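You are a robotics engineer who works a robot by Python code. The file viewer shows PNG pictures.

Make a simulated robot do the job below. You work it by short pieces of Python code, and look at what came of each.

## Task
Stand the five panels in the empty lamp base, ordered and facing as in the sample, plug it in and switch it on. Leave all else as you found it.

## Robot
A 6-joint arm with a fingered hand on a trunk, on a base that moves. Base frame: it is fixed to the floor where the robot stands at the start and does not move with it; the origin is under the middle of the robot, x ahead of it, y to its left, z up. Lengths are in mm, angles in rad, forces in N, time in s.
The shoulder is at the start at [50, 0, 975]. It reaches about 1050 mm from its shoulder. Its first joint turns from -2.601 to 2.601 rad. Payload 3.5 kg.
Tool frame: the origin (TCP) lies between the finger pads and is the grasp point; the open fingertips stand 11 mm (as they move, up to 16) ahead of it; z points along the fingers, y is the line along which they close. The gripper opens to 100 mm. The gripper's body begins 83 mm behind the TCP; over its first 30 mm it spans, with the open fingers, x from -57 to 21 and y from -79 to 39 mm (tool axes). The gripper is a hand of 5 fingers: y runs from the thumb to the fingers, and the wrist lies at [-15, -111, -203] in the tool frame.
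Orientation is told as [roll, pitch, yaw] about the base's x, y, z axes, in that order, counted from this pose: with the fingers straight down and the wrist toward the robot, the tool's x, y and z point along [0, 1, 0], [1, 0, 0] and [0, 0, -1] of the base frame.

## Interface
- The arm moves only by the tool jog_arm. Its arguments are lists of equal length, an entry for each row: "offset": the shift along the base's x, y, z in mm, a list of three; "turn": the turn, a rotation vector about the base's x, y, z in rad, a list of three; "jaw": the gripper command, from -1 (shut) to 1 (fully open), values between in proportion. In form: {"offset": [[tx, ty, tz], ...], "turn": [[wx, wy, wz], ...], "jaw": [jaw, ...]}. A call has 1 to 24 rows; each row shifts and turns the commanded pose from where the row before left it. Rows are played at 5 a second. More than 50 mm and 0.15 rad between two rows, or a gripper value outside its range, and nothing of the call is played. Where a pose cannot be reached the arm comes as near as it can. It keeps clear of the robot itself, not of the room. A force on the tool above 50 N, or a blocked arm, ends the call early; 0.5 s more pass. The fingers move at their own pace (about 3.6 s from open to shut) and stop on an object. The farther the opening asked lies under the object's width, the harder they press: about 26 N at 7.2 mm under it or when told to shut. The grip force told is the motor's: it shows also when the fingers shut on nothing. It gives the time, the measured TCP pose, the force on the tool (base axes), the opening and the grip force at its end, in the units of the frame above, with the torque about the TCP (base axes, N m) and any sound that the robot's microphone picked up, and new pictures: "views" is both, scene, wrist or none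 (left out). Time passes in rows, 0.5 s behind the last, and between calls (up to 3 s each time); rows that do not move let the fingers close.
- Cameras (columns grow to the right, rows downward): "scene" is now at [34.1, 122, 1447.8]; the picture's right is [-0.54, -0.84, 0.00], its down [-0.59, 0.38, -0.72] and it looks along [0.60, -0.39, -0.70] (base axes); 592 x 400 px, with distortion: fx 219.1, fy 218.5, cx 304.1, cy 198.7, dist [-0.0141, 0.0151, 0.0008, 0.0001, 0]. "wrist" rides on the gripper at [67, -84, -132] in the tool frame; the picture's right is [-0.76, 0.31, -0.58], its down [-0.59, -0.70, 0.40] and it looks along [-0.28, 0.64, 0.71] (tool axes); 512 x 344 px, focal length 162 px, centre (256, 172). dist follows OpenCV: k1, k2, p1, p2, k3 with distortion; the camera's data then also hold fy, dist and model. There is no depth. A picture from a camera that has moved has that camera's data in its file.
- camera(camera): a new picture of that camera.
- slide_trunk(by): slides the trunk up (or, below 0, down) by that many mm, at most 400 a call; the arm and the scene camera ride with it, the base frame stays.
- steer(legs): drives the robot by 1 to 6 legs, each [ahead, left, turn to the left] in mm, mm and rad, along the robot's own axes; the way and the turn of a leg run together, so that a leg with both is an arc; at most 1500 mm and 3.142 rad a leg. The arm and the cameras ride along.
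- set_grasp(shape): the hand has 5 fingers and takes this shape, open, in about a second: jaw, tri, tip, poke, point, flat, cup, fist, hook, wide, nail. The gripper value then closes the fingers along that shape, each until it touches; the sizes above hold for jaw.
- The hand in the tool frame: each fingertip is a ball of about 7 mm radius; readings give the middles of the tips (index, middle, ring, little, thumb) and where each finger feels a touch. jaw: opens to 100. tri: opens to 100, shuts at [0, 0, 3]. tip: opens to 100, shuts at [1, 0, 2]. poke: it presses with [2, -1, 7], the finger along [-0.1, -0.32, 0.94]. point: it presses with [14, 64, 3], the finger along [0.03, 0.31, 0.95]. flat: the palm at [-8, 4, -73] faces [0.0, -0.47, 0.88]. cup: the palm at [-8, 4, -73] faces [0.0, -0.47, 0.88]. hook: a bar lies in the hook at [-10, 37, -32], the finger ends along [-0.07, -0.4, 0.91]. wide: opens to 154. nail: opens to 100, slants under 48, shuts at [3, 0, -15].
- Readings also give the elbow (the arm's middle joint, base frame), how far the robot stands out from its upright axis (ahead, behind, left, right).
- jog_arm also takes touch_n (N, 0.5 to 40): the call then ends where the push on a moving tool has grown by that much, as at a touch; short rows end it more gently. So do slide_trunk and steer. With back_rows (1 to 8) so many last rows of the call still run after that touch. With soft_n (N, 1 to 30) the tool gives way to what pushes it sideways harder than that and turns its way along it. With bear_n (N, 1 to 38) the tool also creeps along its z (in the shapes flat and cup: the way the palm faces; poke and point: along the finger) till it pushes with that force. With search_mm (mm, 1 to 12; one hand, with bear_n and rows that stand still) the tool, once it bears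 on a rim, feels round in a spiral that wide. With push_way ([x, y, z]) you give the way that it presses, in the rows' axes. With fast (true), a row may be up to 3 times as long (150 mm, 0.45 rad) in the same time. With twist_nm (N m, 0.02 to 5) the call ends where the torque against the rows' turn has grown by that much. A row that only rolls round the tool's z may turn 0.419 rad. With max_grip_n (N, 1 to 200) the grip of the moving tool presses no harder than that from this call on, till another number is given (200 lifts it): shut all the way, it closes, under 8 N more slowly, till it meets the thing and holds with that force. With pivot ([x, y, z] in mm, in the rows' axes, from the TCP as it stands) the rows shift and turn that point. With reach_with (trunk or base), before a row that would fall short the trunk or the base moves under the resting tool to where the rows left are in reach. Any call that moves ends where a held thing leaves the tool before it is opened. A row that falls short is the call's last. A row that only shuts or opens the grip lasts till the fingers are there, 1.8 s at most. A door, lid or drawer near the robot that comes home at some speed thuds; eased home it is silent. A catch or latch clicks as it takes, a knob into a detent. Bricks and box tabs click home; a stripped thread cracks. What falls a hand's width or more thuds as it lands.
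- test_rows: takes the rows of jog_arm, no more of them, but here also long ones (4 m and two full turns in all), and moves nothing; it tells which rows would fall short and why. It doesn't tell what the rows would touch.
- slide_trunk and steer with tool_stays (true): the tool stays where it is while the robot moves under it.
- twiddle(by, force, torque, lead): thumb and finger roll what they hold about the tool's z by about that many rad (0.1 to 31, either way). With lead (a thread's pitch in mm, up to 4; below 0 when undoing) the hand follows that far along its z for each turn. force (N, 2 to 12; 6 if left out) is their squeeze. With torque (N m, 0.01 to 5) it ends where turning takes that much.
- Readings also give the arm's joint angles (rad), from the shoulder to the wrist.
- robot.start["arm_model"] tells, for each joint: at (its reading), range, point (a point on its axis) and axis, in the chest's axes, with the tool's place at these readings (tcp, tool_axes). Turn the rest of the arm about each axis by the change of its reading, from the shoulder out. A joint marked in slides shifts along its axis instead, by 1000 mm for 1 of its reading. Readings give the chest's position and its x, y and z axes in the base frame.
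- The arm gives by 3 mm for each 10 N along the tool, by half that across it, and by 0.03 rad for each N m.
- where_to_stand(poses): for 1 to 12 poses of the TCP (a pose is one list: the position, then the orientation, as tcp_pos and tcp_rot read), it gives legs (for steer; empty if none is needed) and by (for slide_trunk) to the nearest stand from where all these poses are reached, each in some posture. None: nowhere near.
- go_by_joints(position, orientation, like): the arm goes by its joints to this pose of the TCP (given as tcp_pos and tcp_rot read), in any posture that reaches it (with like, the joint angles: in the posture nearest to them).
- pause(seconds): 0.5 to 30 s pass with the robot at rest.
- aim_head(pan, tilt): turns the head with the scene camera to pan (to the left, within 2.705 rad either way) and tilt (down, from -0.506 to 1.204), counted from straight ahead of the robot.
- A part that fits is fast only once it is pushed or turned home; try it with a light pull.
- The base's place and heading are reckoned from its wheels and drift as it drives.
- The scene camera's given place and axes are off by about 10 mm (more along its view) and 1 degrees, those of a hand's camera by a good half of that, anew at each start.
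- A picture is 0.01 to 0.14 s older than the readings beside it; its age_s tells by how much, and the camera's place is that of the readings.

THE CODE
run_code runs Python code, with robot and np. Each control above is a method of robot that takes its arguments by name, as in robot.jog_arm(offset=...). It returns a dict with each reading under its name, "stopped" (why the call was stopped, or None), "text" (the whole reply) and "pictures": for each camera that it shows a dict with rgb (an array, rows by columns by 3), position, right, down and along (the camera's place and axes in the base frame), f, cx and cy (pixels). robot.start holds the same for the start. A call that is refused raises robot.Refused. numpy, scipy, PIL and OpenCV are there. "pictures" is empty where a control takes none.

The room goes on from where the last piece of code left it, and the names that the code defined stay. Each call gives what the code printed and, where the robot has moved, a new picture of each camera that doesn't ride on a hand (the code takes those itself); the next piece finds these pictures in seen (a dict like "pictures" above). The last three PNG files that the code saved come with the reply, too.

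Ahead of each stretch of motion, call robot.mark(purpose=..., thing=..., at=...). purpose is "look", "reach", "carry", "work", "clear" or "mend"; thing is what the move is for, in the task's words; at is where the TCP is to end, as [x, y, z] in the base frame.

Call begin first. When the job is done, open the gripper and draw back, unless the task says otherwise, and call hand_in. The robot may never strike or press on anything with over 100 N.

Request:
begin()

```text
The code runs in /workdir/runs/start0.
time_s: 0.0
tcp_pos: [686.9, 288.4, 1045.7]
tcp_rot: [-0.002, 0.001, -0.002]
wrist_force: [-0.2, 0.4, -0.3]
wrist_torque: [0.01, -0.02, 0.0]
finger_gap: 100.1
finger_force: 0.1
shape: jaw
fingertips: [[5.7, 54.2, -0.4], [-10.6, 56.8, 4.2], [-27.5, 57.0, 0.3], [-43.8, 53.1, -20.4], [0.0, -58.5, 3.3]]
joint angles: [-0.478, 2.007, 0.0, 0.171, -0.284, -1.424, 0.436]
elbow: [494.8, 230.2, 1205.7]
trunk travel left (down, up): [-470.0, 240.0]
robot x, y, heading: [1.3, -0.5, 0.002]
stands out: [757.0, 310.0, 373.0, 310.0]
chest position: [1.0, 0.6, 974.2]
chest axes: [[1.0, 0.0, -0.0007], [0.0, 1.0, -0.0013], [0.0007, 0.0013, 1.0]]
head pan, tilt: [-0.569, 0.773]
at 0 s; pictures: scene
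```

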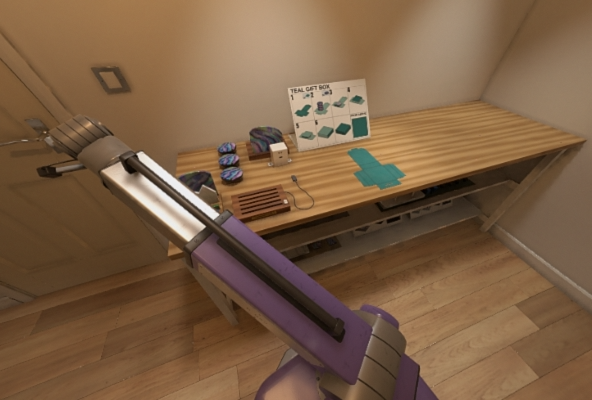

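```python
from PIL import Image
import cv2, json
s=robot.start
print({k:(v if k not in('pictures','text') else None) for k,v in s.items()})
p=s['pictures']['scene']
print({k:v for k,v in p.items() if k!='rgb'})
def crop(p,box,k,name):
    im=Image.fromarray(p['rgb'] if isinstance(p,dict) else p).crop(box)
    im=im.resize((int(im.width*k),int(im.height*k)),Image.BICUBIC); im.save(name)
crop(p,(160,110,340,240),6,'a.png')
w=robot.camera(camera='wrist')['pictures']['wrist']
print({k:v for k,v in w.items() if k!='rgb'})
crop(w,(0,0,512,344),2,'w.png')
```

```text
{'stopped': None, 'text': None, 'time_s': 0.0, 'tcp_pos': [686.9, 288.4, 1045.7], 'tcp_rot': [-0.002, 0.001, -0.002], 'wrist_force': [-0.2, 0.4, -0.3], 'wrist_torque': [0.01, -0.02, 0.0], 'finger_gap': 100.1, 'finger_force': 0.1, 'shape': 'jaw', 'fingertips': [[5.7, 54.2, -0.4], [-10.6, 56.8, 4.2], [-27.5, 57.0, 0.3], [-43.8, 53.1, -20.4], [0.0, -58.5, 3.3]], 'joint angles': [-0.478, 2.007, 0.0, 0.171, -0.284, -1.424, 0.436], 'elbow': [494.8, 230.2, 1205.7], 'trunk travel left (down, up)': [-470.0, 240.0], 'robot x, y, heading': [1.3, -0.5, 0.002], 'stands out': [757.0, 310.0, 373.0, 310.0], 'chest position': [1.0, 0.6, 974.2], 'chest axes': [[1.0, 0.0, -0.0007], [0.0, 1.0, -0.0013], [0.0007, 0.0013, 1.0]], 'head pan, tilt': [-0.569, 0.773], 'pictures': None, 'arm_model': {'at': [-0.47892, 2.00695, 0.0, 0.17139, -0.28397, -1.42349, 0.43598], 'range': [[-2.56563, 2.56563], [0.66323, 2.40855], [0.0, 0.0], [0.0, 0.33161], [-2.86234, 2.86234], [-2.00713, 2.00713], [-3.00197, 3.00197]], 'point': [[49.4, -1.1, -129.6], [49.3, -1.3, 0.4], [338.8, 148.9, 152.8], [492.7, 228.7, 233.9], [492.7, 228.7, 233.9], [573.1, 270.4, 276.2], [612.2, 270.5, 224.3]], 'axis': [[0.0007, 0.0013, -1.0], [0.4608, -0.8875, -0.0008], [0.0, 0.0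, 0.0], [0.8041, 0.4171, 0.4236], [0.8041, 0.4171, 0.4236], [0.3371, -0.9068, 0.253], [0.6024, 0.0013, -0.7982]], 'slides': [False, False, False, True, False, False, False], 'tcp': [684.4, 285.7, 73.4], 'tool_axes': [[0.0, 1.0, 0.0016], [1.0, 0.0, 0.0007], [0.0007, 0.0016, -1.0]]}}
{'position': array([  34.1,  122. , 1447.8]), 'right': array([-0.5386, -0.8426,  0.0015]), 'down': array([-0.5889,  0.3752, -0.7159]), 'along': array([ 0.6026, -0.3864, -0.6982]), 'f': 219.1, 'cx': 304.1, 'cy': 198.7, 'fy': 218.5, 'dist': array([-0.0141,  0.0151,  0.0008,  0.0001,  0.    ]), 'model': 'radial', 'age_s': 0.017}
{'position': array([ 601.1,  355. , 1178. ]), 'right': array([ 0.3082, -0.7561,  0.5774]), 'down': array([-0.7014, -0.5907, -0.3992]), 'along': array([ 0.6428, -0.2819, -0.7123]), 'f': 162.1, 'cx': 256.0, 'cy': 172.0, 'age_s': 0.046}
at 0 s; pictures: a.png, w.png
```

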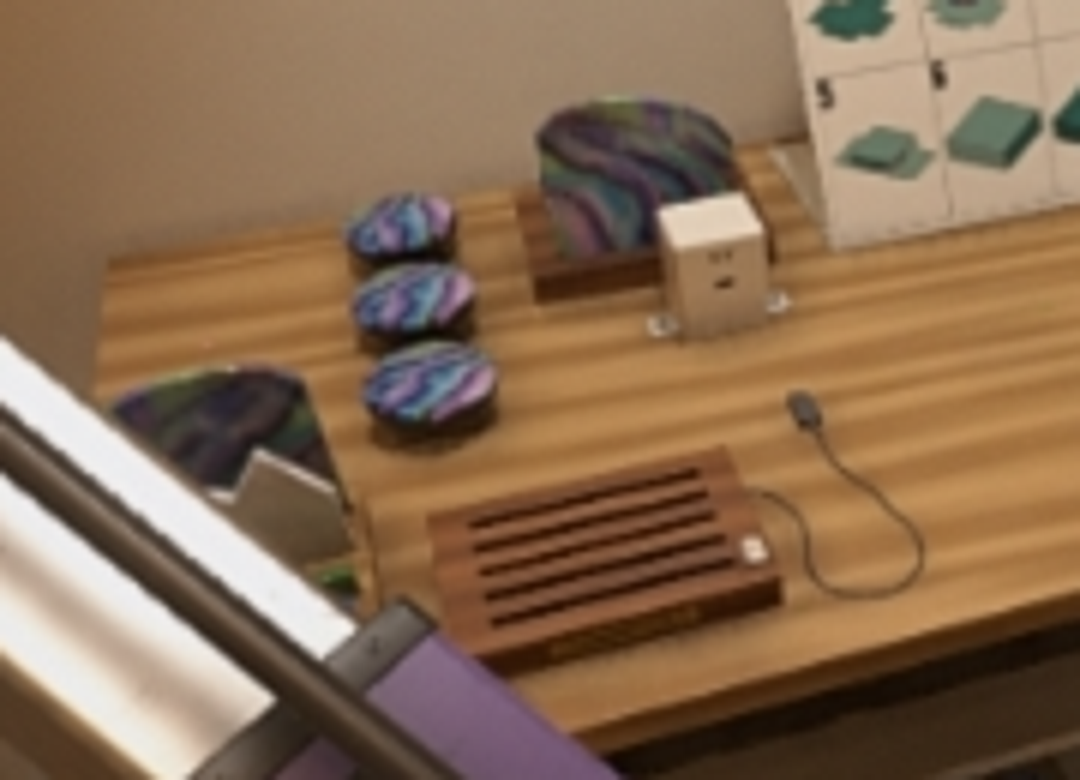

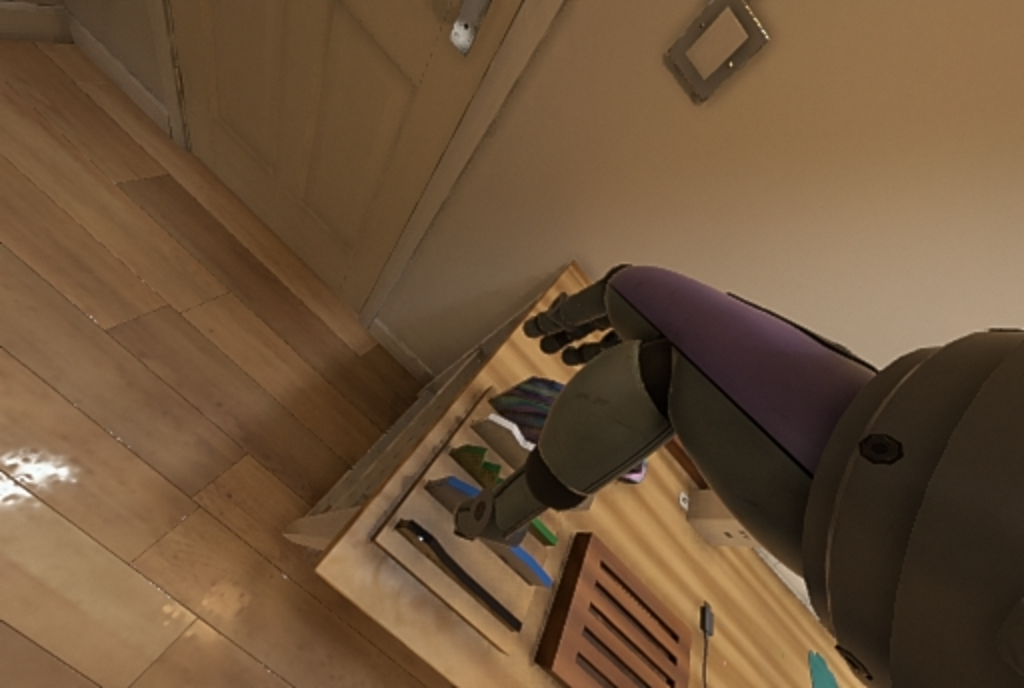

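```python
def ray(p,u,v):
    if 'dist' in p and p.get('dist') is not None:
        K=np.array([[p['f'],0,p['cx']],[0,p.get('fy',p['f']),p['cy']],[0,0,1.]])
        x,y=cv2.undistortPoints(np.array([[[u,v]]],float),K,np.array(p['dist'],float))[0,0]
    else:
        x=(u-p['cx'])/p['f']; y=(v-p['cy'])/p['f']
    d=np.array(p['along'])+x*np.array(p['right'])+y*np.array(p['down'])
    return np.array(p['position'],float),d/np.linalg.norm(d)
def onz(p,u,v,z):
    o,d=ray(p,u,v); return o+d*(z-o[2])/d[2]
def proj(p,P):
    P=np.atleast_2d(np.array(P,float))-p['position']
    c=np.stack([P@p['right'],P@p['down'],P@p['along']],1)
    K=np.array([[p['f'],0,p['cx']],[0,p.get('fy',p['f']),p['cy']],[0,0,1.]])
    dist=np.array(p['dist'],float) if p.get('dist') is not None else np.zeros(5)
    return cv2.projectPoints(c,np.zeros(3),np.zeros(3),K,dist)[0][:,0]
def tri(*obs):
    A=np.zeros((3,3));b=np.zeros(3);R=[]
    for p,u,v in obs:
        o,d=ray(p,u,v);M=np.eye(3)-np.outer(d,d);A+=M;b+=M@o;R.append((o,M))
    X=np.linalg.solve(A,b)
    return X.round(1),[round(float(np.linalg.norm(M@(X-o))),1) for o,M in R]
np.set_printoptions(suppress=True,precision=3)
p0=p;w0=w
def c0(x,y): return (160+x/6-.5,110+y/6-.5)
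def cw(x,y): return (x/2-.5,y/2-.5)
print('table back-left',tri((p0,*c0(108,260)),(w0,*cw(574,261))))
print('base back-left top',tri((p0,*c0(427,515)),(w0,*cw(591,535))))
print('base back-right top',tri((p0,*c0(726,447)),(w0,*cw(692,631))))
print('plug',tri((p0,*c0(803,410)),(w0,*cw(706,620))))
print('table front-left',tri((p0,168,257),(w0,*cw(316,570))))
crop(w0,(170,170,400,344),5,'w.png')
```

```text
table back-left (array([1270.4,  149.4,  797.3]), [1.2, 1.2])
base back-left top (array([724.9,  26.3, 849.4]), [0.8, 0.8])
base back-right top (array([ 683.8, -176.2,  849.5]), [3.9, 3.9])
plug (array([ 714.7, -256.3,  825.1]), [2.3, 2.3])
table front-left (array([592.3, 292.1, 811.7]), [0.7, 0.7])
at 0 s; pictures: w.png
```

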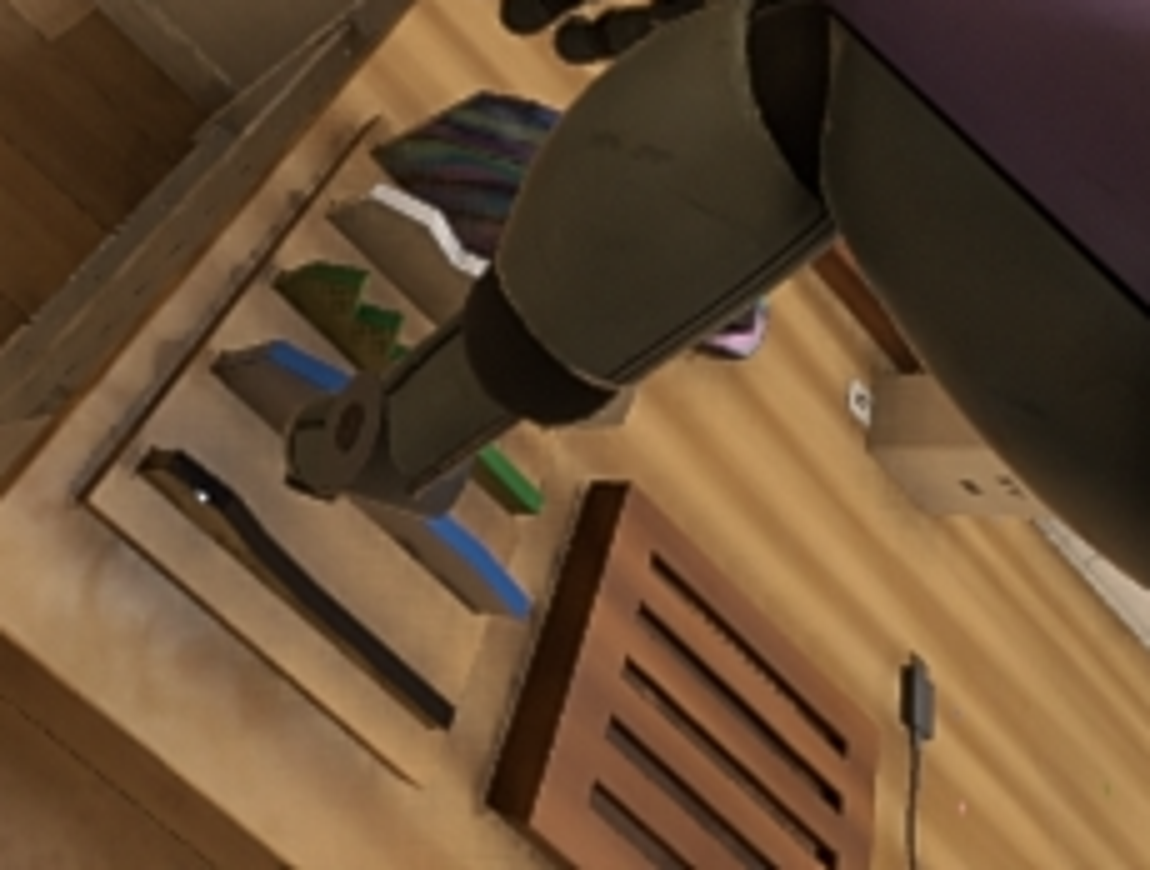

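```python
def topmap(p,z,xr,yr,k=1.0,name='m.png',grid=50):
    xs=np.arange(xr[1],xr[0],-1/k); ys=np.arange(yr[1],yr[0],-1/k)
    X,Y=np.meshgrid(xs,ys,indexing='ij')
    P=np.stack([X.ravel(),Y.ravel(),np.full(X.size,z)],1)
    uv=proj(p,P).reshape(X.shape+(2,)).astype(np.float32)
    im=cv2.remap(p['rgb'],uv[...,0],uv[...,1],cv2.INTER_CUBIC)
    im=np.ascontiguousarray(im)
    if grid:
        for x in range(int(np.ceil(xr[0]/grid)*grid),int(xr[1]),grid):
            r=int((xr[1]-x)*k); cv2.line(im,(0,r),(12,r),(255,255,0),1); cv2.putText(im,str(x),(14,r+4),0,0.4,(255,255,0),1)
            for y in range(int(np.ceil(yr[0]/grid)*grid),int(yr[1]),grid):
                cv2.drawMarker(im,(int((yr[1]-y)*k),r),(0,255,255),cv2.MARKER_CROSS,5,1)
        for y in range(int(np.ceil(yr[0]/grid)*grid),int(yr[1]),grid):
            c=int((yr[1]-y)*k); cv2.line(im,(c,0),(c,12),(255,255,0),1); cv2.putText(im,str(y),(c-12,24),0,0.4,(255,255,0),1)
    Image.fromarray(im).save(name); return im
topmap(p0,815,(450,1350),(-600,350),1.0)
for n,(x,y,z) in dict(sampleFL=(537,303,815),sampleFLtop=(531,268,850),sampleBLtop=(515,197,850),sockFL=(690,342,815),sockFR=(768,325,815),plug=(803,410,820),baseFR=(775,570,850),baseBR=(726,447,850),baseBL=(427,515,850),sw=(753,548,853)).items():
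    print(n,onz(p0,*c0(x,y),z))
crop(p0,(235,115,305,175),14,'a.png')
```

```text
sampleFL [ 967.219 -144.56   815.   ]
sampleFLtop [ 965.965 -145.22   850.   ]
sampleBLtop [1081.599 -177.156  850.   ]
sockFL [ 847.844 -227.944  815.   ]
sockFR [ 834.483 -293.108  815.   ]
plug [ 717.18  -257.571  820.   ]
baseFR [ 554.898 -142.258  850.   ]
baseBR [ 677.969 -173.018  850.   ]
baseBL [723.137  26.897 850.   ]
sw [ 577.032 -138.816  853.   ]
at 0 s; pictures: m.png, a.png
```

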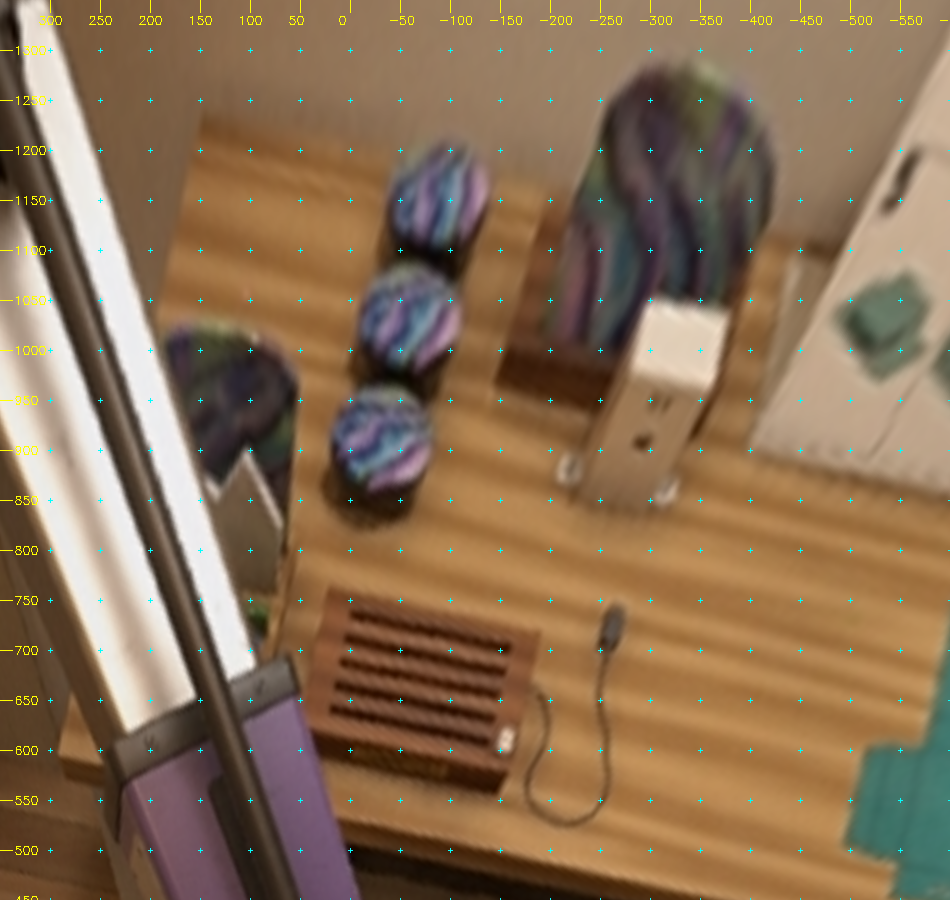

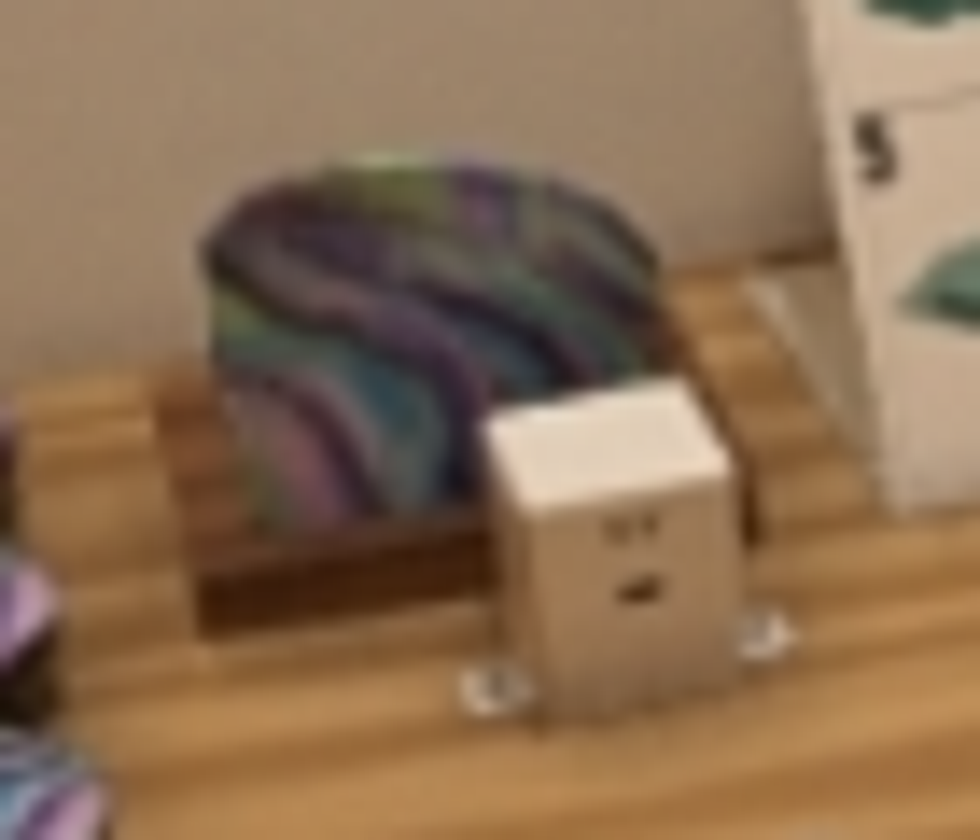

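```python
from scipy.spatial.transform import Rotation as Ro, Slerp
from scipy.optimize import least_squares
R0=np.array([[0,1,0],[1,0,0],[0,0,-1.]]).T
def Rof(rpy): return Ro.from_euler('xyz',rpy).as_matrix()@R0
def rpyof(R): return Ro.from_matrix(R@R0.T).as_euler('xyz')
AM=s['arm_model']
def fk(q):
    R=np.eye(3);t=np.zeros(3)
    for i in range(7):
        ax=np.array(AM['axis'][i]);pt=np.array(AM['point'][i]);d=q[i]-AM['at'][i]
        if not ax.any(): continue
        if AM['slides'][i]: Ri=np.eye(3);ti=ax*d*1000
        else: Ri=Ro.from_rotvec(ax/np.linalg.norm(ax)*d).as_matrix();ti=pt-Ri@pt
        t=R@ti+t;R=R@Ri
    return R@np.array(AM['tcp'])+t,R@np.array(AM['tool_axes']).T
def ik(P,R,chest,head,q0=None):
    Rc=Ro.from_euler('z',head).as_matrix()
    Pl=Rc.T@(np.array(P)-chest);Rl=Rc.T@R
    q0=np.array(AM['at'] if q0 is None else q0,float)
    def f(q):
        a,b=fk(q);return np.r_[(a-Pl)/300,Ro.from_matrix(b@Rl.T).as_rotvec(),q[2]]
    r=least_squares(f,q0);return r.x
print('leg foot',onz(p0,237,327,0),'right foot',onz(p0,484,231,0))
print('edge',[onz(p0,*uv,813) for uv in [(168,257),c0(560,738),c0(1075,598),(586,141)]])
print('back',[onz(p0,*uv,813) for uv in [c0(108,260),(478,101)]])
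print('card',onz(p0,298,151,813),onz(p0,371,136,813),[onz(p0,288,88,z) for z in (1000,1050,1100)])
print('wall foot',onz(w0,*cw(372,335),0),onz(w0,*cw(425,385),0))
for ch,hd in [((185,-20,974),-0.218),((185,-20,1150),-0.218)]:
  for P,rpy in [((960,-230,1030),(0,0,-1.45)),((980,-200,1030),(0,0,-1.3)),((1000,-200,1030),(0,0,-1.0))]:
    R=Rof(rpy);print(P,rpy,ik(P,R,np.array(ch),hd),'cam',P+R@[67,-84,-132])
```

```text
leg foot [579.134 242.264   0.   ] right foot [  165.011 -1725.618     0.   ]
edge [array([590.732, 292.298, 813.   ]), array([534.195,  19.243, 813.   ]), array([ 458.371, -312.67 ,  813.   ]), array([  128.253, -1806.949,   813.   ])]
back [array([1237.872,  148.775,  813.   ]), array([  774.859, -1946.462,   813.   ])]
card [ 908.579 -399.317  813.   ] [ 818.046 -849.183  813.   ] [array([1296.175, -568.198, 1000.   ]), array([1155.255, -491.132, 1050.   ]), array([1014.336, -414.067, 1100.   ])]
wall foot [1258.022  435.705    0.   ] [1207.371  163.156    0.   ]
(960, -230, 1030) (0, 0, -1.45) [-0.091  1.922 -0.     0.271 -0.631 -1.708  1.164] cam [1016.39  -138.538 1162.   ]
(980, -200, 1030) (0, 0, -1.3) [-0.126  1.921 -0.     0.272 -0.601 -1.645  1.076] cam [1022.088 -101.139 1162.   ]
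(1000, -200, 1030) (0, 0, -1.0) [-0.1    1.924 -0.     0.266 -0.486 -1.489  0.813] cam [1010.993  -93.116 1162.   ]
(960, -230, 1030) (0, 0, -1.45) [-0.091  1.687  0.     0.23  -0.625 -1.517  1.302] cam [1016.39  -138.538 1162.   ]
(980, -200, 1030) (0, 0, -1.3) [-0.126  1.686 -0.     0.231 -0.604 -1.451  1.209] cam [1022.088 -101.139 1162.   ]
(1000, -200, 1030) (0, 0, -1.0) [-0.1    1.688  0.     0.224 -0.507 -1.28   0.927] cam [1010.993  -93.116 1162.   ]
at 0 s; pictures: none, as the robot has not moved
```

```python
robot.mark(purpose='look',thing='sample lamp',at=[912,112,1046])
r=robot.steer(legs=[[180,0,-0.218]])
print(r['text'])
p1=r['pictures']['scene']
w1=robot.camera(camera='wrist')['pictures']['wrist']
crop(w1,(0,0,512,344),2,'w.png')
```

```text
time_s: 1.8
tcp_pos: [910.5, 117.2, 1046.3]
tcp_rot: [-0.002, 0.001, -0.214]
wrist_force: [-1.1, -0.5, 0.3]
wrist_torque: [0.0, -0.02, -0.01]
finger_gap: 100.1
finger_force: 0.1
shape: jaw
fingertips: [[5.7, 54.2, -0.4], [-10.6, 56.8, 4.2], [-27.5, 57.0, 0.3], [-43.8, 53.1, -20.4], [0.0, -58.5, 3.3]]
joint angles: [-0.478, 2.007, 0.0, 0.173, -0.284, -1.424, 0.436]
elbow: [707.8, 101.3, 1210.2]
trunk travel left (down, up): [-470.0, 240.0]
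robot x, y, heading: [177.4, -21.7, -0.21]
stands out: [757.0, 338.0, 374.0, 310.0]
chest position: [180.3, -18.6, 974.9]
chest axes: [[0.9777, -0.2101, -0.0008], [0.2101, 0.9777, -0.0013], [0.0011, 0.0011, 1.0]]
head pan, tilt: [-0.569, 0.773]
at 2 s; pictures: scene, w.png
```

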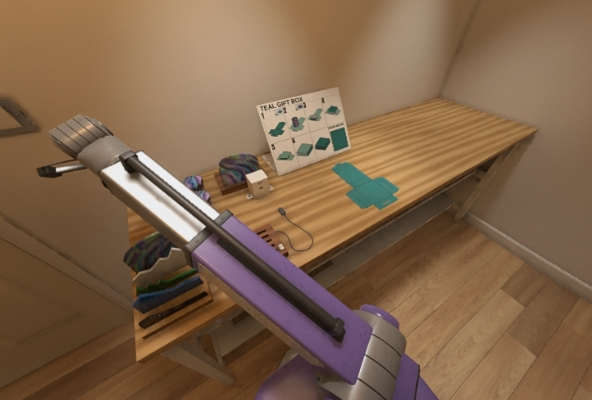

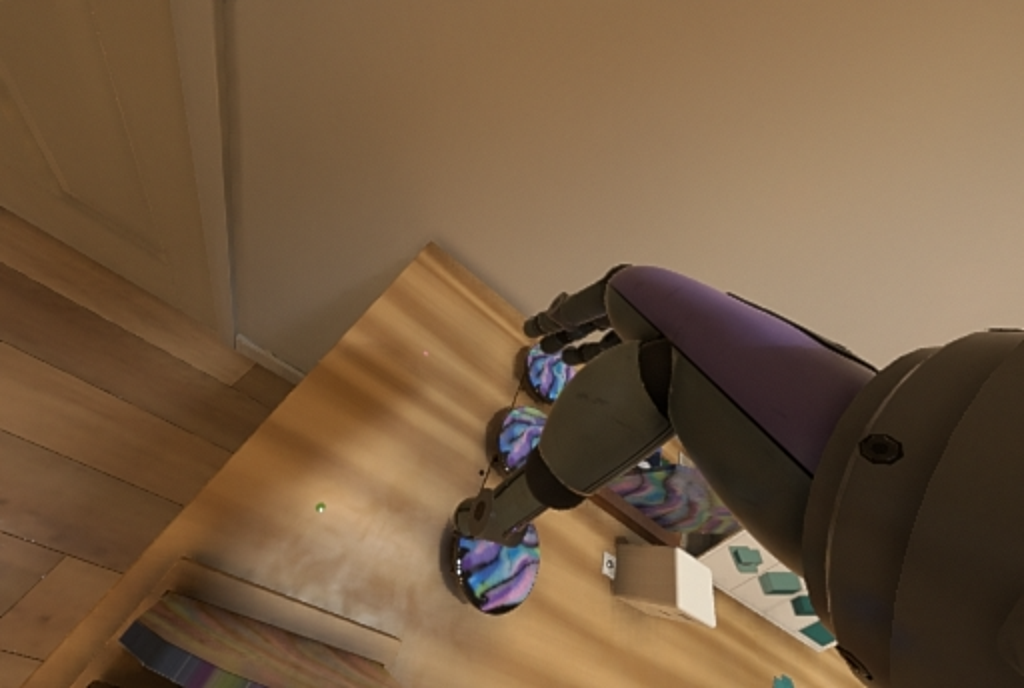

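```python
def avg(cam,n=6):
    ps=[robot.camera(camera=cam)['pictures'][cam] for _ in range(n)]
    q=dict(ps[-1]);q['rgb']=np.mean([x['rgb'].astype(float) for x in ps],0).round().astype(np.uint8);return q
p1=avg('scene');w1=avg('wrist')
def cropg(p,box,k,name,g=0.7):
    a=p['rgb'] if isinstance(p,dict) else p
    a=(255*(a/255.)**g).astype(np.uint8)
    im=Image.fromarray(a).crop(box)
    im=im.resize((int(im.width*k),int(im.height*k)),Image.LANCZOS); im.save(name)
cropg(p1,(110,225,230,350),8,'a.png')
cropg(p1,(200,80,360,270),5,'b.png')
print('card TL',tri((p0,288,88),(p1,255.5,105)))
print('card BL',tri((p0,298,151),(p1,278,176),(w1,*cw(700,556))))
print('table BL',tri((p0,*c0(108,260)),(w0,*cw(574,261)),(w1,*cw(431,242))))
print('table FL',tri((p0,168,257),(w0,*cw(316,570)),(p1,136,362)))
```

```text
card TL (array([1100.7, -458.2, 1066.8]), [4.0, 4.0])
card BL (array([ 894. , -389.9,  829.5]), [4.9, 15.1, 19.7])
table BL (array([1239.3,  157.1,  811.9]), [8.3, 4.0, 8.2])
table FL (array([589.7, 294.6, 813.8]), [2.5, 4.0, 6.2])
at 2 s; pictures: a.png, b.png
```

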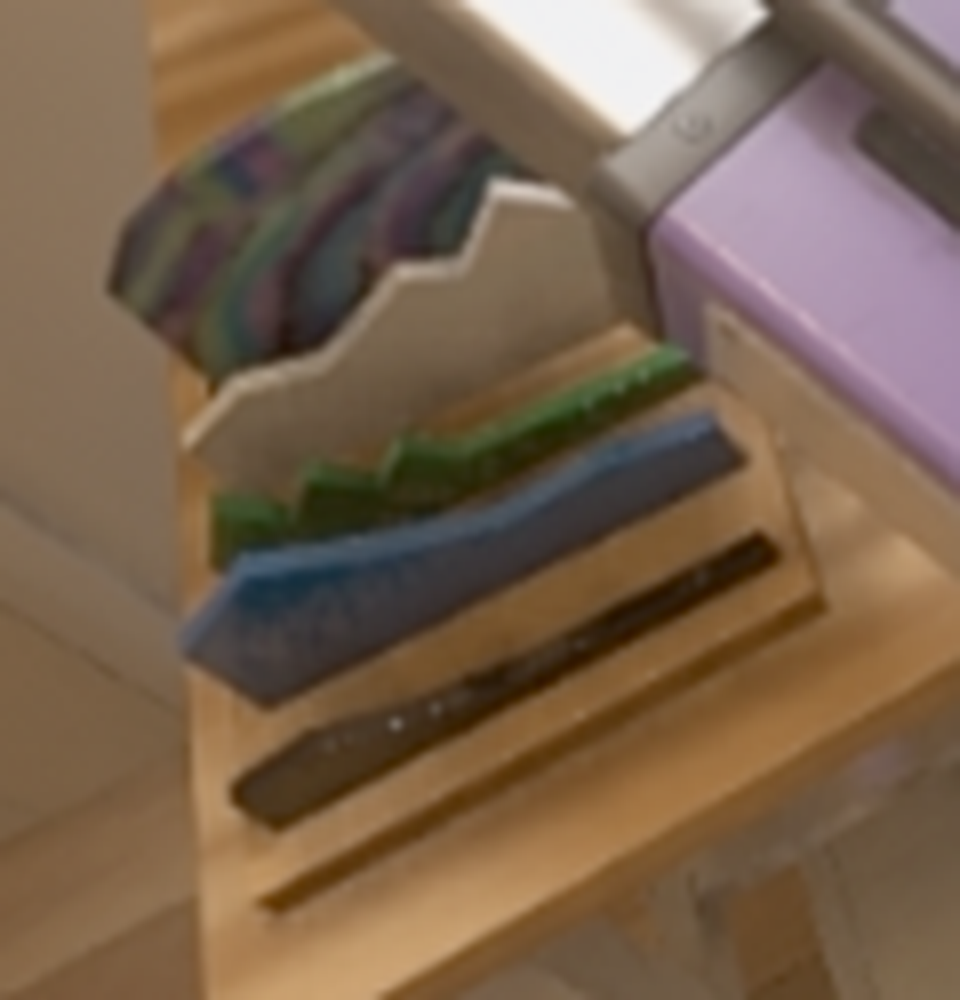

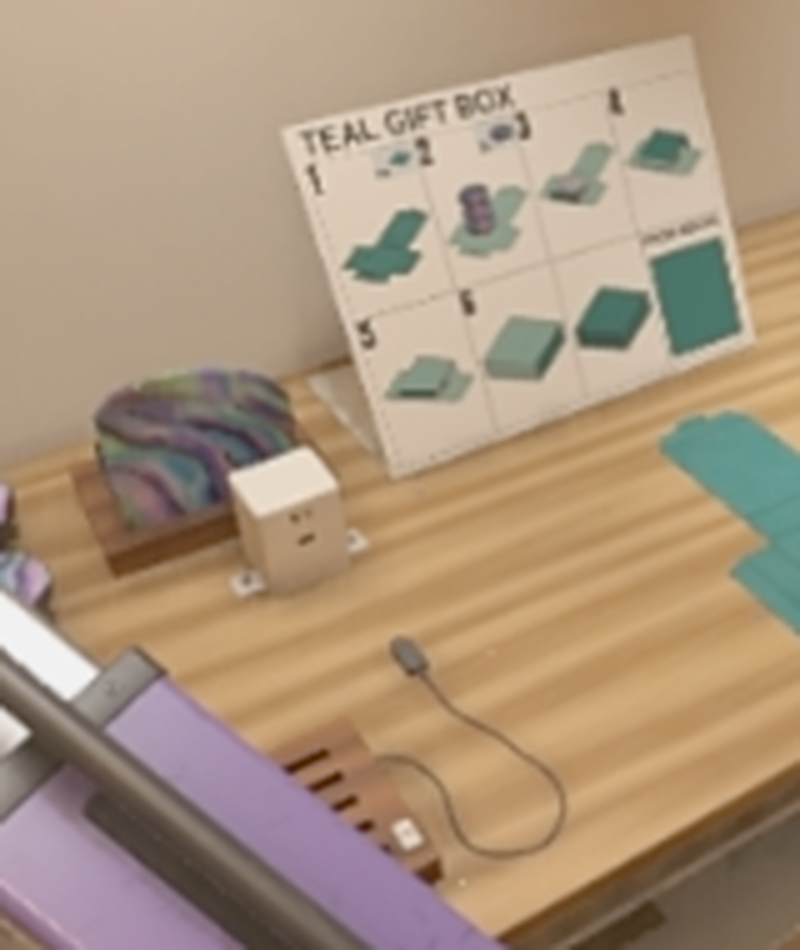

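```python
TA=-0.218;A_=np.array([np.cos(TA),np.sin(TA),0]);B_=np.array([-np.sin(TA),np.cos(TA),0]);Z_=np.array([0,0,1.]);O_=np.array([590,293,0.])
def T(d,l,z): return O_+d*A_+l*B_+z*Z_
def Ti(P): P=np.array(P)-O_; return np.array([P@A_,P@B_,P@Z_]).T.round(1)
Rw=Rof(s['tcp_rot']);CAMT=dict(position=Rw.T@(w0['position']-s['tcp_pos']),right=Rw.T@w0['right'],down=Rw.T@w0['down'],along=Rw.T@w0['along'])
def wcam(P,R): return dict(position=P+R@CAMT['position'],right=R@CAMT['right'],down=R@CAMT['down'],along=R@CAMT['along'],f=162.1,cx=256.,cy=172.)
def drawbox(im,cam,d,l,z,col):
    C=np.array([T(a,b,c) for a in d for b in l for c in z]);uv=proj(cam,C)
    for i in range(8):
        for k in (1,2,4):
            if not i&k: cv2.line(im,tuple(uv[i].round().astype(int)),tuple(uv[i|k].round().astype(int)),col,1)
def c1(x,y): return (200+x/5-.5,80+y/5-.5)
print('sample FLtop',Ti(onz(p1,*c1(108,548),849)),'BL',Ti(onz(p1,*c1(72,472),849)))
print('sky shoulder L',Ti(tri((p0,235+200/14-.5,115+245/14-.5),(p1,*c1(95,415)))[0]))
print('card',Ti([1100,-458,1067]),Ti(onz(p1,278,175,813)))
ims=[]
ch=np.array(r['chest position'])
for camp,yaw,pit,rol in [((600,-300,1100),-1.57,-0.3,0),((600,-330,1120),-1.9,-0.3,0),((600,-250,1060),-1.9,-0.5,0),((600,-300,1090),-1.57,-0.5,-0.4)]:
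    R=Rof([rol,pit,yaw+TA]);P=T(*camp)-R@CAMT['position']
    print('tcp',Ti(P),'q',ik(P,R,ch,-0.21),'wrist',Ti(P+R@[-15,-111,-203]),'thumb',Ti(P+R@[0,-58,3]),'fing',Ti(P+R@[-28,58,0]))
    im=w1['rgb'].copy();c=wcam(P,R)
    drawbox(im,c,(460,587),(-346,-551),(813,849),(255,255,0))
    for i,h in enumerate((970,940,900,890,875)): drawbox(im,c,(478+21*i,486+21*i),(-372,-524),(849,h),(0,255,255))
    ims.append(im)
Image.fromarray(np.vstack([np.hstack(ims[:2]),np.hstack(ims[2:])])).save('a.png')
```

```text
sample FLtop [ 447.8 -342.   849. ] BL [ 565.4 -345.6  849. ]
sky shoulder L [ 462.5 -368.4  963.5]
card [ 660.4 -622.9 1067. ] [ 449.2 -601.4  813. ]
tcp [ 533.9 -421.4  999. ] q [-0.163  1.793  0.     0.355 -0.978 -1.837  1.485] wrist [ 518.8 -255.4 1160.1] thumb [ 533.9 -366.9  979. ] fing [ 506.  -476.8 1016.1]
tcp [ 498.2 -423.4 1019. ] q [-0.152  1.811 -0.     0.377 -0.984 -2.106  1.656] wrist [ 537.6 -261.5 1180.1] thumb [ 515.8 -371.8  999. ] fing [ 453.8 -466.8 1036.1]
tcp [ 492.5 -360.1  985.1] q [-0.256  1.726  0.     0.385 -1.162 -2.174  1.675] wrist [ 541.2 -171.  1110. ] thumb [ 508.4 -313.3  954.7] fing [ 449.5 -399.2 1012.9]
tcp [ 487.6 -421.7 1046.9] q [-0.184  1.787 -0.     0.392 -1.275 -2.139  1.167] wrist [ 552.7 -231.8 1162.9] thumb [ 486.4 -372.1 1016.7] fing [ 461.9 -467.4 1084.3]
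at 2 s; pictures: a.png
```

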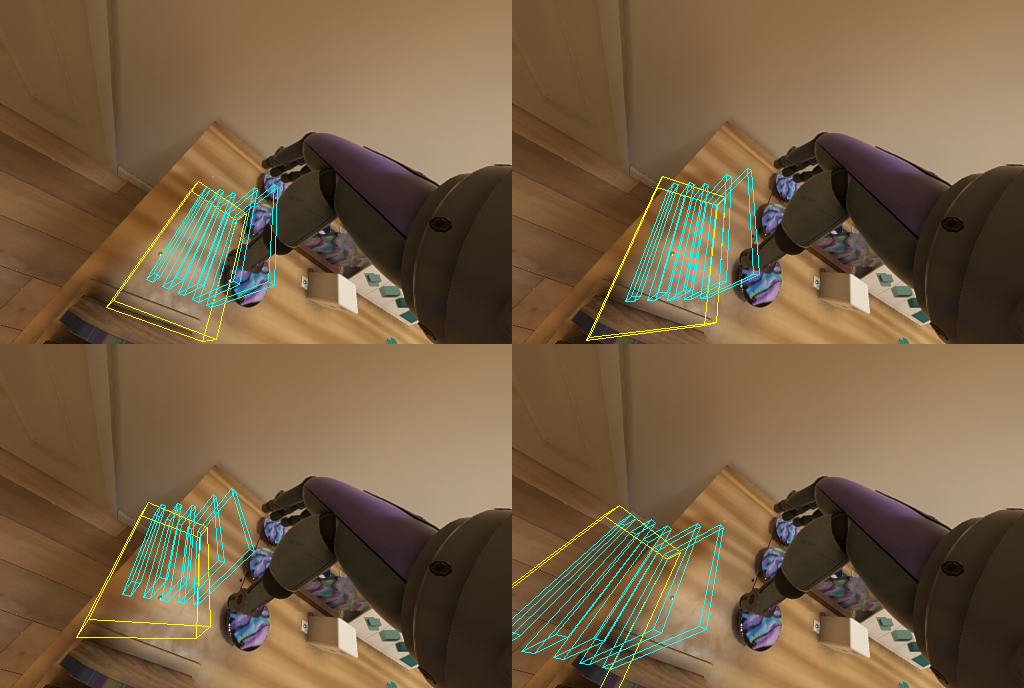

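```python
ims=[]
for wr,yaw,pit,rol in [((488,-250,1160),-1.4,-0.35,-0.25),((488,-220,1140),-1.45,-0.45,-0.2),((485,-180,1110),-1.5,-0.45,-0.1),((488,-260,1150),-1.3,-0.4,-0.35)]:
    R=Rof([rol,pit,yaw+TA]);P=T(*wr)-R@[-15,-111,-203]
    print('tcp',Ti(P),'q',ik(P,R,ch,-0.21),'cam',Ti(P+R@CAMT['position']),'thumb',Ti(P+R@[0,-58,3]),'fing',Ti(P+R@[-28,58,0]),Ti(P+R@[6,56,0]))
    im=w1['rgb'].copy();c=wcam(P,R)
    drawbox(im,c,(448,572),(-343,-548),(813,849),(255,255,0))
    for i,h in enumerate((970,940,900,890,875)): drawbox(im,c,(462+21*i,470+21*i),(-370,-521),(849,h),(0,255,255))
    ims.append(im)
Image.fromarray(np.vstack([np.hstack(ims[:2]),np.hstack(ims[2:])])).save('a.png')
for pp,uv in ((p0,(235+400/14-.5,115+152/14-.5)),(p1,c1(180,369))):
    o,d=ray(pp,*uv);t=(470-(o-O_)@A_)/(d@A_);print('sky top',Ti(o+d*t))
```

```text
tcp [ 482.2 -426.5 1009.8] q [-0.177  1.801 -0.     0.326 -1.066 -1.899  1.219] cam [ 557.4 -292.6 1085.4] thumb [ 472.4 -374.   987.2] fing [ 464.4 -482.5 1036.2] [ 497.  -477.9 1027.6]
tcp [ 485.2 -409.5 1006.5] q [-0.214  1.775  0.     0.328 -1.153 -1.909  1.303] cam [ 560.2 -271.3 1074. ] thumb [ 478.5 -359.   978.6] fing [ 463.9 -462.3 1036.7] [ 497.2 -459.4 1029.7]
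tcp [ 493.  -368.4  975.1] q [-0.264  1.737 -0.     0.329 -1.129 -1.904  1.448] cam [ 562.5 -231.2 1050.2] thumb [ 489.1 -317.6  947.1] fing [ 468.8 -421.2 1002.8] [ 502.5 -418.5  998.9]
tcp [ 482.3 -446.8 1012.8] q [-0.164  1.789  0.     0.322 -1.137 -1.859  1.104] cam [ 554.1 -303.6 1072.9] thumb [ 467.3 -396.7  987.7] fing [ 470.2 -501.8 1044.3] [ 501.7 -495.8 1032.8]
sky top [ 470.  -441.2  981.4]
sky top [ 470.  -439.3  975.1]
at 2 s; pictures: a.png
```

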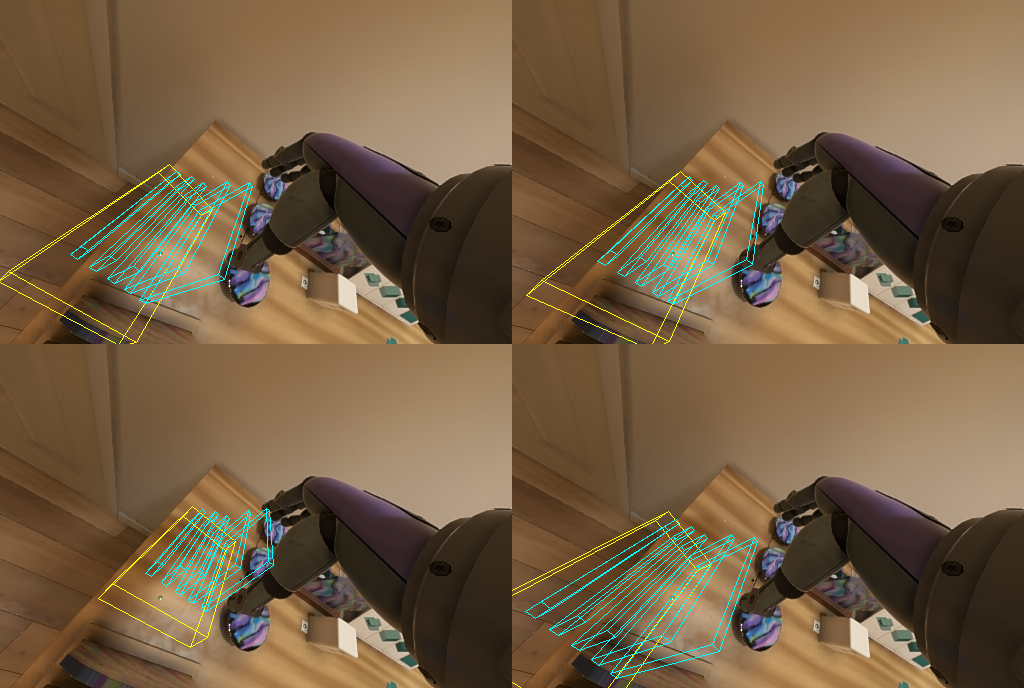

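```python
last=r
CMD=dict(P=np.array(r['tcp_pos'],float),R=Rof(r['tcp_rot']),jaw=1.0)
def sync(r): CMD['P']=np.array(r['tcp_pos'],float);CMD['R']=Rof(r['tcp_rot'])
def show(r):
    print({k:r.get(k) for k in r if k in('stopped','time_s','tcp_pos','tcp_rot','wrist_force','wrist_torque','finger_gap','finger_force','joint angles') or k not in s})
def rows_to(wps,step=45,astep=0.14):
    # wps: list of (P,R,jaw[,step]); straight pieces
    P=CMD['P'].copy();R=CMD['R'].copy();j=CMD['jaw'];off=[];tur=[];jaw=[]
    for wp in wps:
        P1=P if wp[0] is None else np.array(wp[0],float);R1=R if wp[1] is None else wp[1];j1=j if wp[2] is None else wp[2]
        st=wp[3] if len(wp)>3 else step
        rv=Ro.from_matrix(R1@R.T).as_rotvec()
        n=max(1,int(np.ceil(max(np.linalg.norm(P1-P)/st,np.linalg.norm(rv)/astep)-1e-9)))
        for i in range(n): off.append(((P1-P)/n).tolist());tur.append((rv/n).tolist());jaw.append(float(j1))
        P,R,j=P1,R1,j1
    return dict(offset=off,turn=tur,jaw=jaw),(P,R,j)
def test(wps,**k):
    rows,_=rows_to(wps,**k);print(len(rows['jaw']),'rows:',robot.test_rows(**rows)['text'])
def go(wps,step=45,astep=0.14,quiet=False,**kw):
    global last
    rows,(P,R,j)=rows_to(wps,step,astep)
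    n=len(rows['jaw'])
    for i in range(0,n,24):
        r=robot.jog_arm(**{k:v[i:i+24] for k,v in rows.items()},**kw)
        if r['stopped']: break
    last=r;CMD['jaw']=j
    if r['stopped'] or any(k in kw for k in('soft_n','bear_n')): sync(r)
    else: CMD['P'],CMD['R']=P,R
    if not quiet: show(r);print('table',Ti(r['tcp_pos']))
    return r
R=Rof([-0.17,-0.47,-1.48+TA]);P=T(485,-195,1140)-R@[-15,-111,-203]
print(Ti(P),Ti(P+R@[0,-58,3]))
test([(P,R,1)])
```

```text
[ 482.8 -386.7 1009.6] [ 477.7 -336.6  980.7]
12 rows: every row is in reach
fingertips at the last pose, as now bent (base frame): [[977.0, -238.0, 1034.0], [959.0, -239.0, 1034.0], [943.0, -234.0, 1040.0], [934.0, -218.0, 1059.0], [983.0, -139.0, 981.0]]
at 2 s; pictures: scene
```

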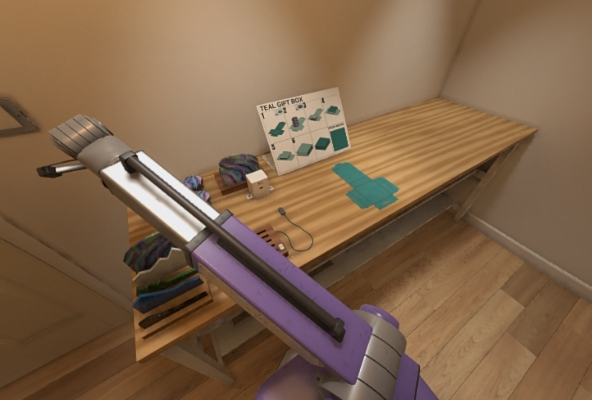

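```python
robot.mark(purpose='look',thing='sample lamp',at=P.round().tolist())
r=go([(P,R,1)])
w2=avg('wrist');p2=avg('scene')
crop(w2,(0,0,512,344),2,'w.png')
cropg(w2,(30,140,290,344),4.5,'a.png')
cropg(p2,(110,205,270,365),6,'b.png')
```

```text
{'stopped': None, 'time_s': 5.3, 'tcp_pos': [976.8, -189.1, 1009.6], 'tcp_rot': [-0.175, -0.471, -1.687], 'wrist_force': [0.3, 0.0, -1.0], 'wrist_torque': [0.03, 0.0, 0.05], 'finger_gap': 100.1, 'finger_force': 0.0, 'joint angles': [-0.246, 1.777, 0.0, 0.328, -1.171, -1.932, 1.337], "joints allow a turn about the tool's z of": [0.0, -2.269]}
table [ 481.9 -387.  1009.6]
at 5 s; pictures: scene, w.png, a.png, b.png
```

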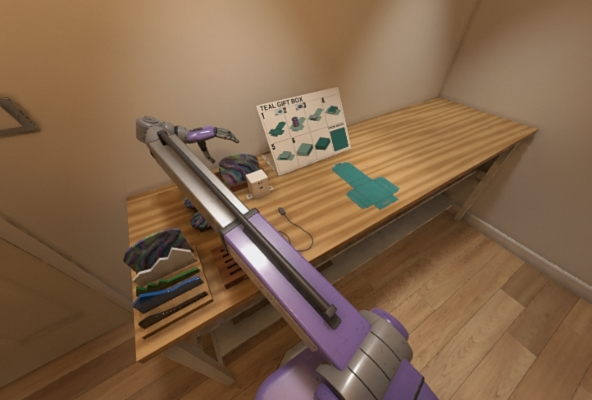

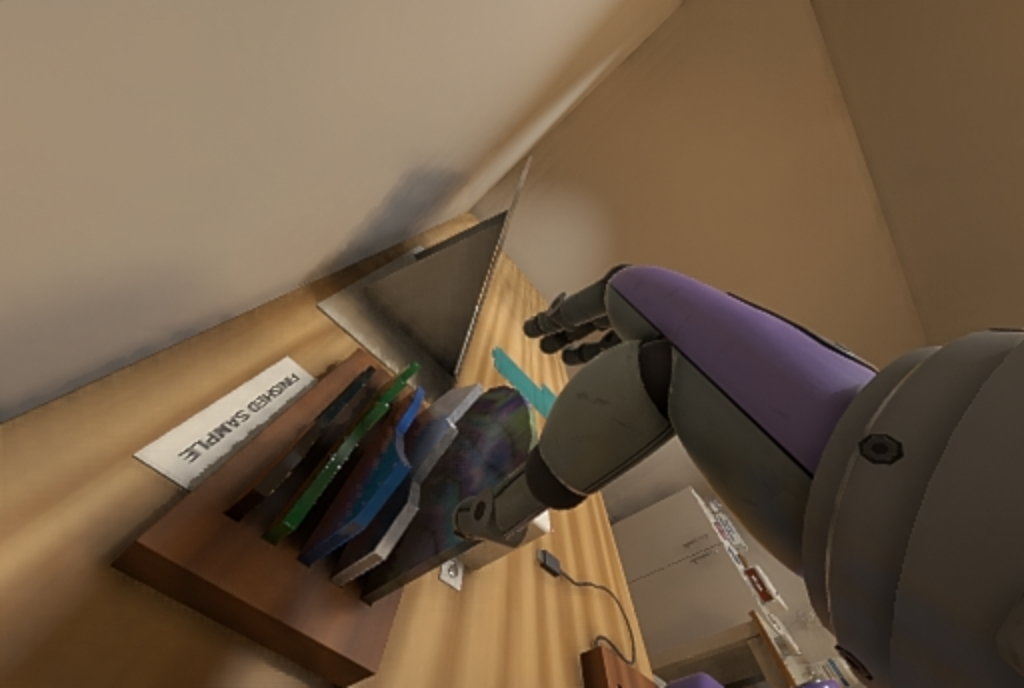

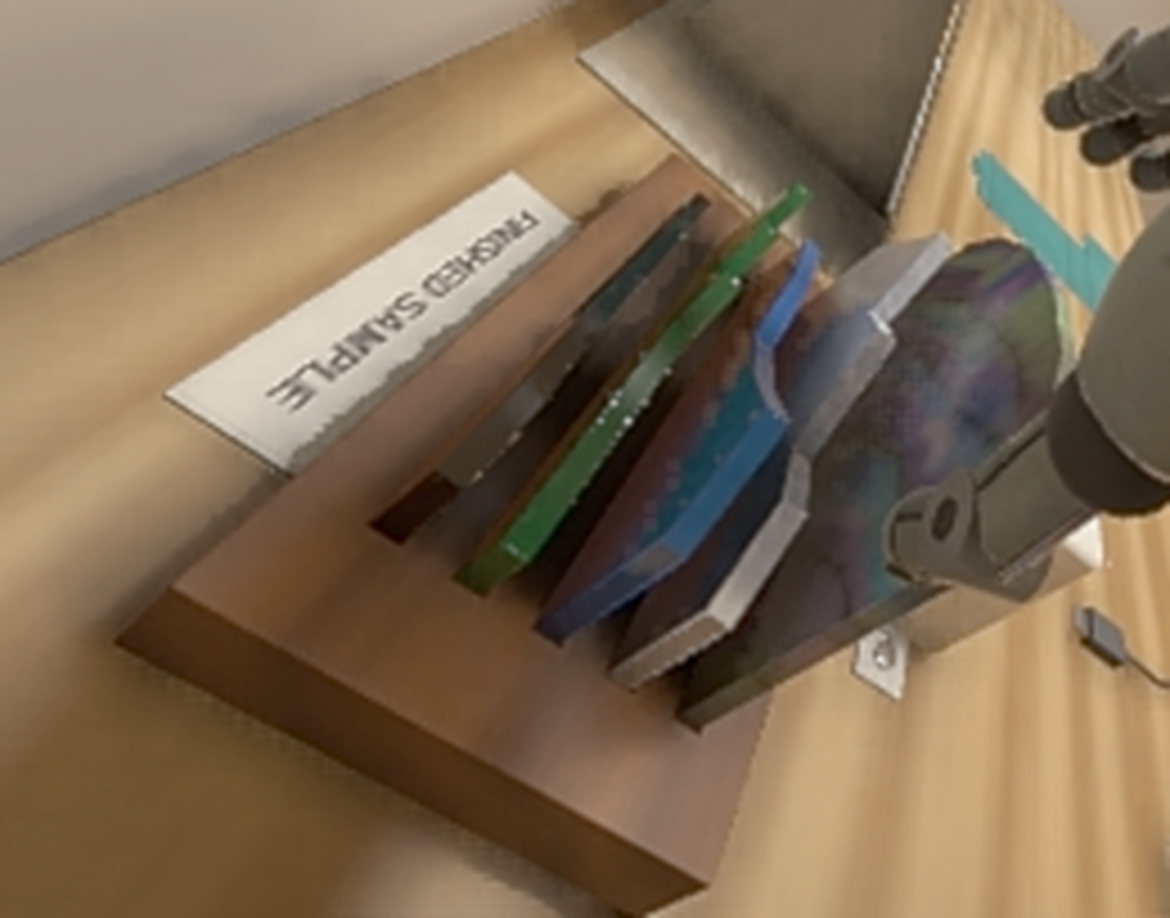

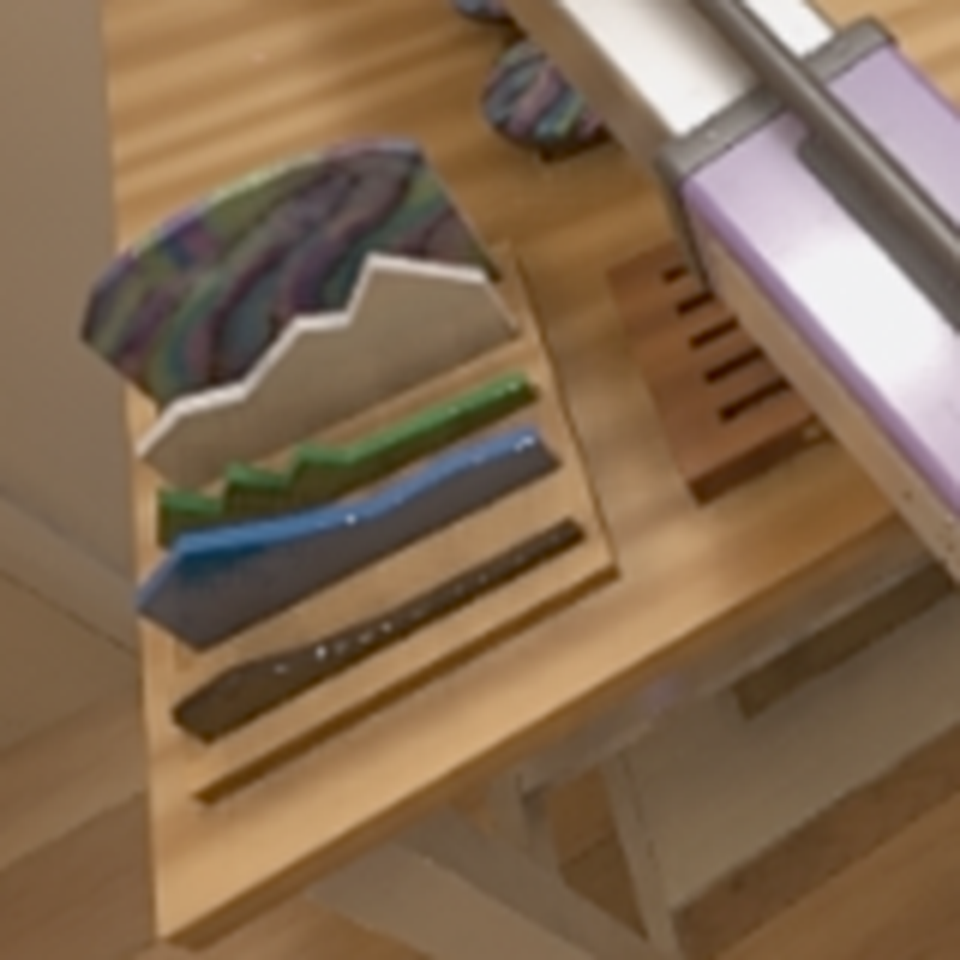

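```python
def c2(x,y): return (30+x/4.5-.5,140+y/4.5-.5)
for n,xy in dict(FR=(172,587),FRb=(117,641),BR=(708,886),FL=(673,155),k1=(370,523),k2=(402,544),g1=(453,578),g2=(481,597),b1=(535,628),b2=(558,645),w1=(610,677),w2=(633,692),s1=(678,717),s2=(700,733)).items():
    print(n,Ti(onz(w2,*c2(*xy),849 if n!='FRb' else 813)))
def plane(p,o,ex,ey,xr,yr,k,g=0.6):
    xs=np.arange(xr[0],xr[1],1/k);ys=np.arange(yr[1],yr[0],-1/k)
    X,Y=np.meshgrid(xs,ys);P=o+X.reshape(-1,1)*ex+Y.reshape(-1,1)*ey
    uv=proj(p,P).reshape(X.shape+(2,)).astype(np.float32)
    im=cv2.remap(p['rgb'],uv[...,0],uv[...,1],cv2.INTER_CUBIC)
    return np.ascontiguousarray((255*(im/255.)**g).astype(np.uint8))
def c3(x,y): return (110+x/6-.5,205+y/6-.5)
for n,xy in dict(rFL=(193,797),rFR=(613,568),rBR=(505,243),kL=(207,744),kR=(585,537),bL=(201,652),bR=(560,465),wR=(517,334)).items():
    print(n,Ti(onz(p2,*c3(*xy),825)))
cropg(w2,(100,170,280,310),6.5,'a.png',0.5)
```

```text
FR [ 560.2 -341.4  849. ]
FRb [ 560.  -344.1  813. ]
BR [ 418.  -336.4  849. ]
FL [ 552.7 -553.7  849. ]
k1 [ 540.3 -367.9  849. ]
k2 [ 531.4 -367.4  849. ]
g1 [ 516.5 -366.6  849. ]
g2 [ 508. -366.  849.]
b1 [ 491.8 -366.   849. ]
b2 [ 484.1 -365.3  849. ]
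w1 [ 467.  -364.8  849. ]
w2 [ 459.1 -364.5  849. ]
s1 [ 443.6 -364.6  849. ]
s2 [ 435.3 -363.9  849. ]
rFL [ 37.7 -13.2 825. ]
rFR [  37.6 -183.5  825. ]
rBR [ 247.8 -181.4  825. ]
kL [ 56.4 -19.5 825. ]
kR [  58.9 -176.3  825. ]
bL [ 98.4 -20.2 825. ]
bR [ 100.8 -175.2  825. ]
wR [ 185.7 -174.   825. ]
at 5 s; pictures: a.png
```

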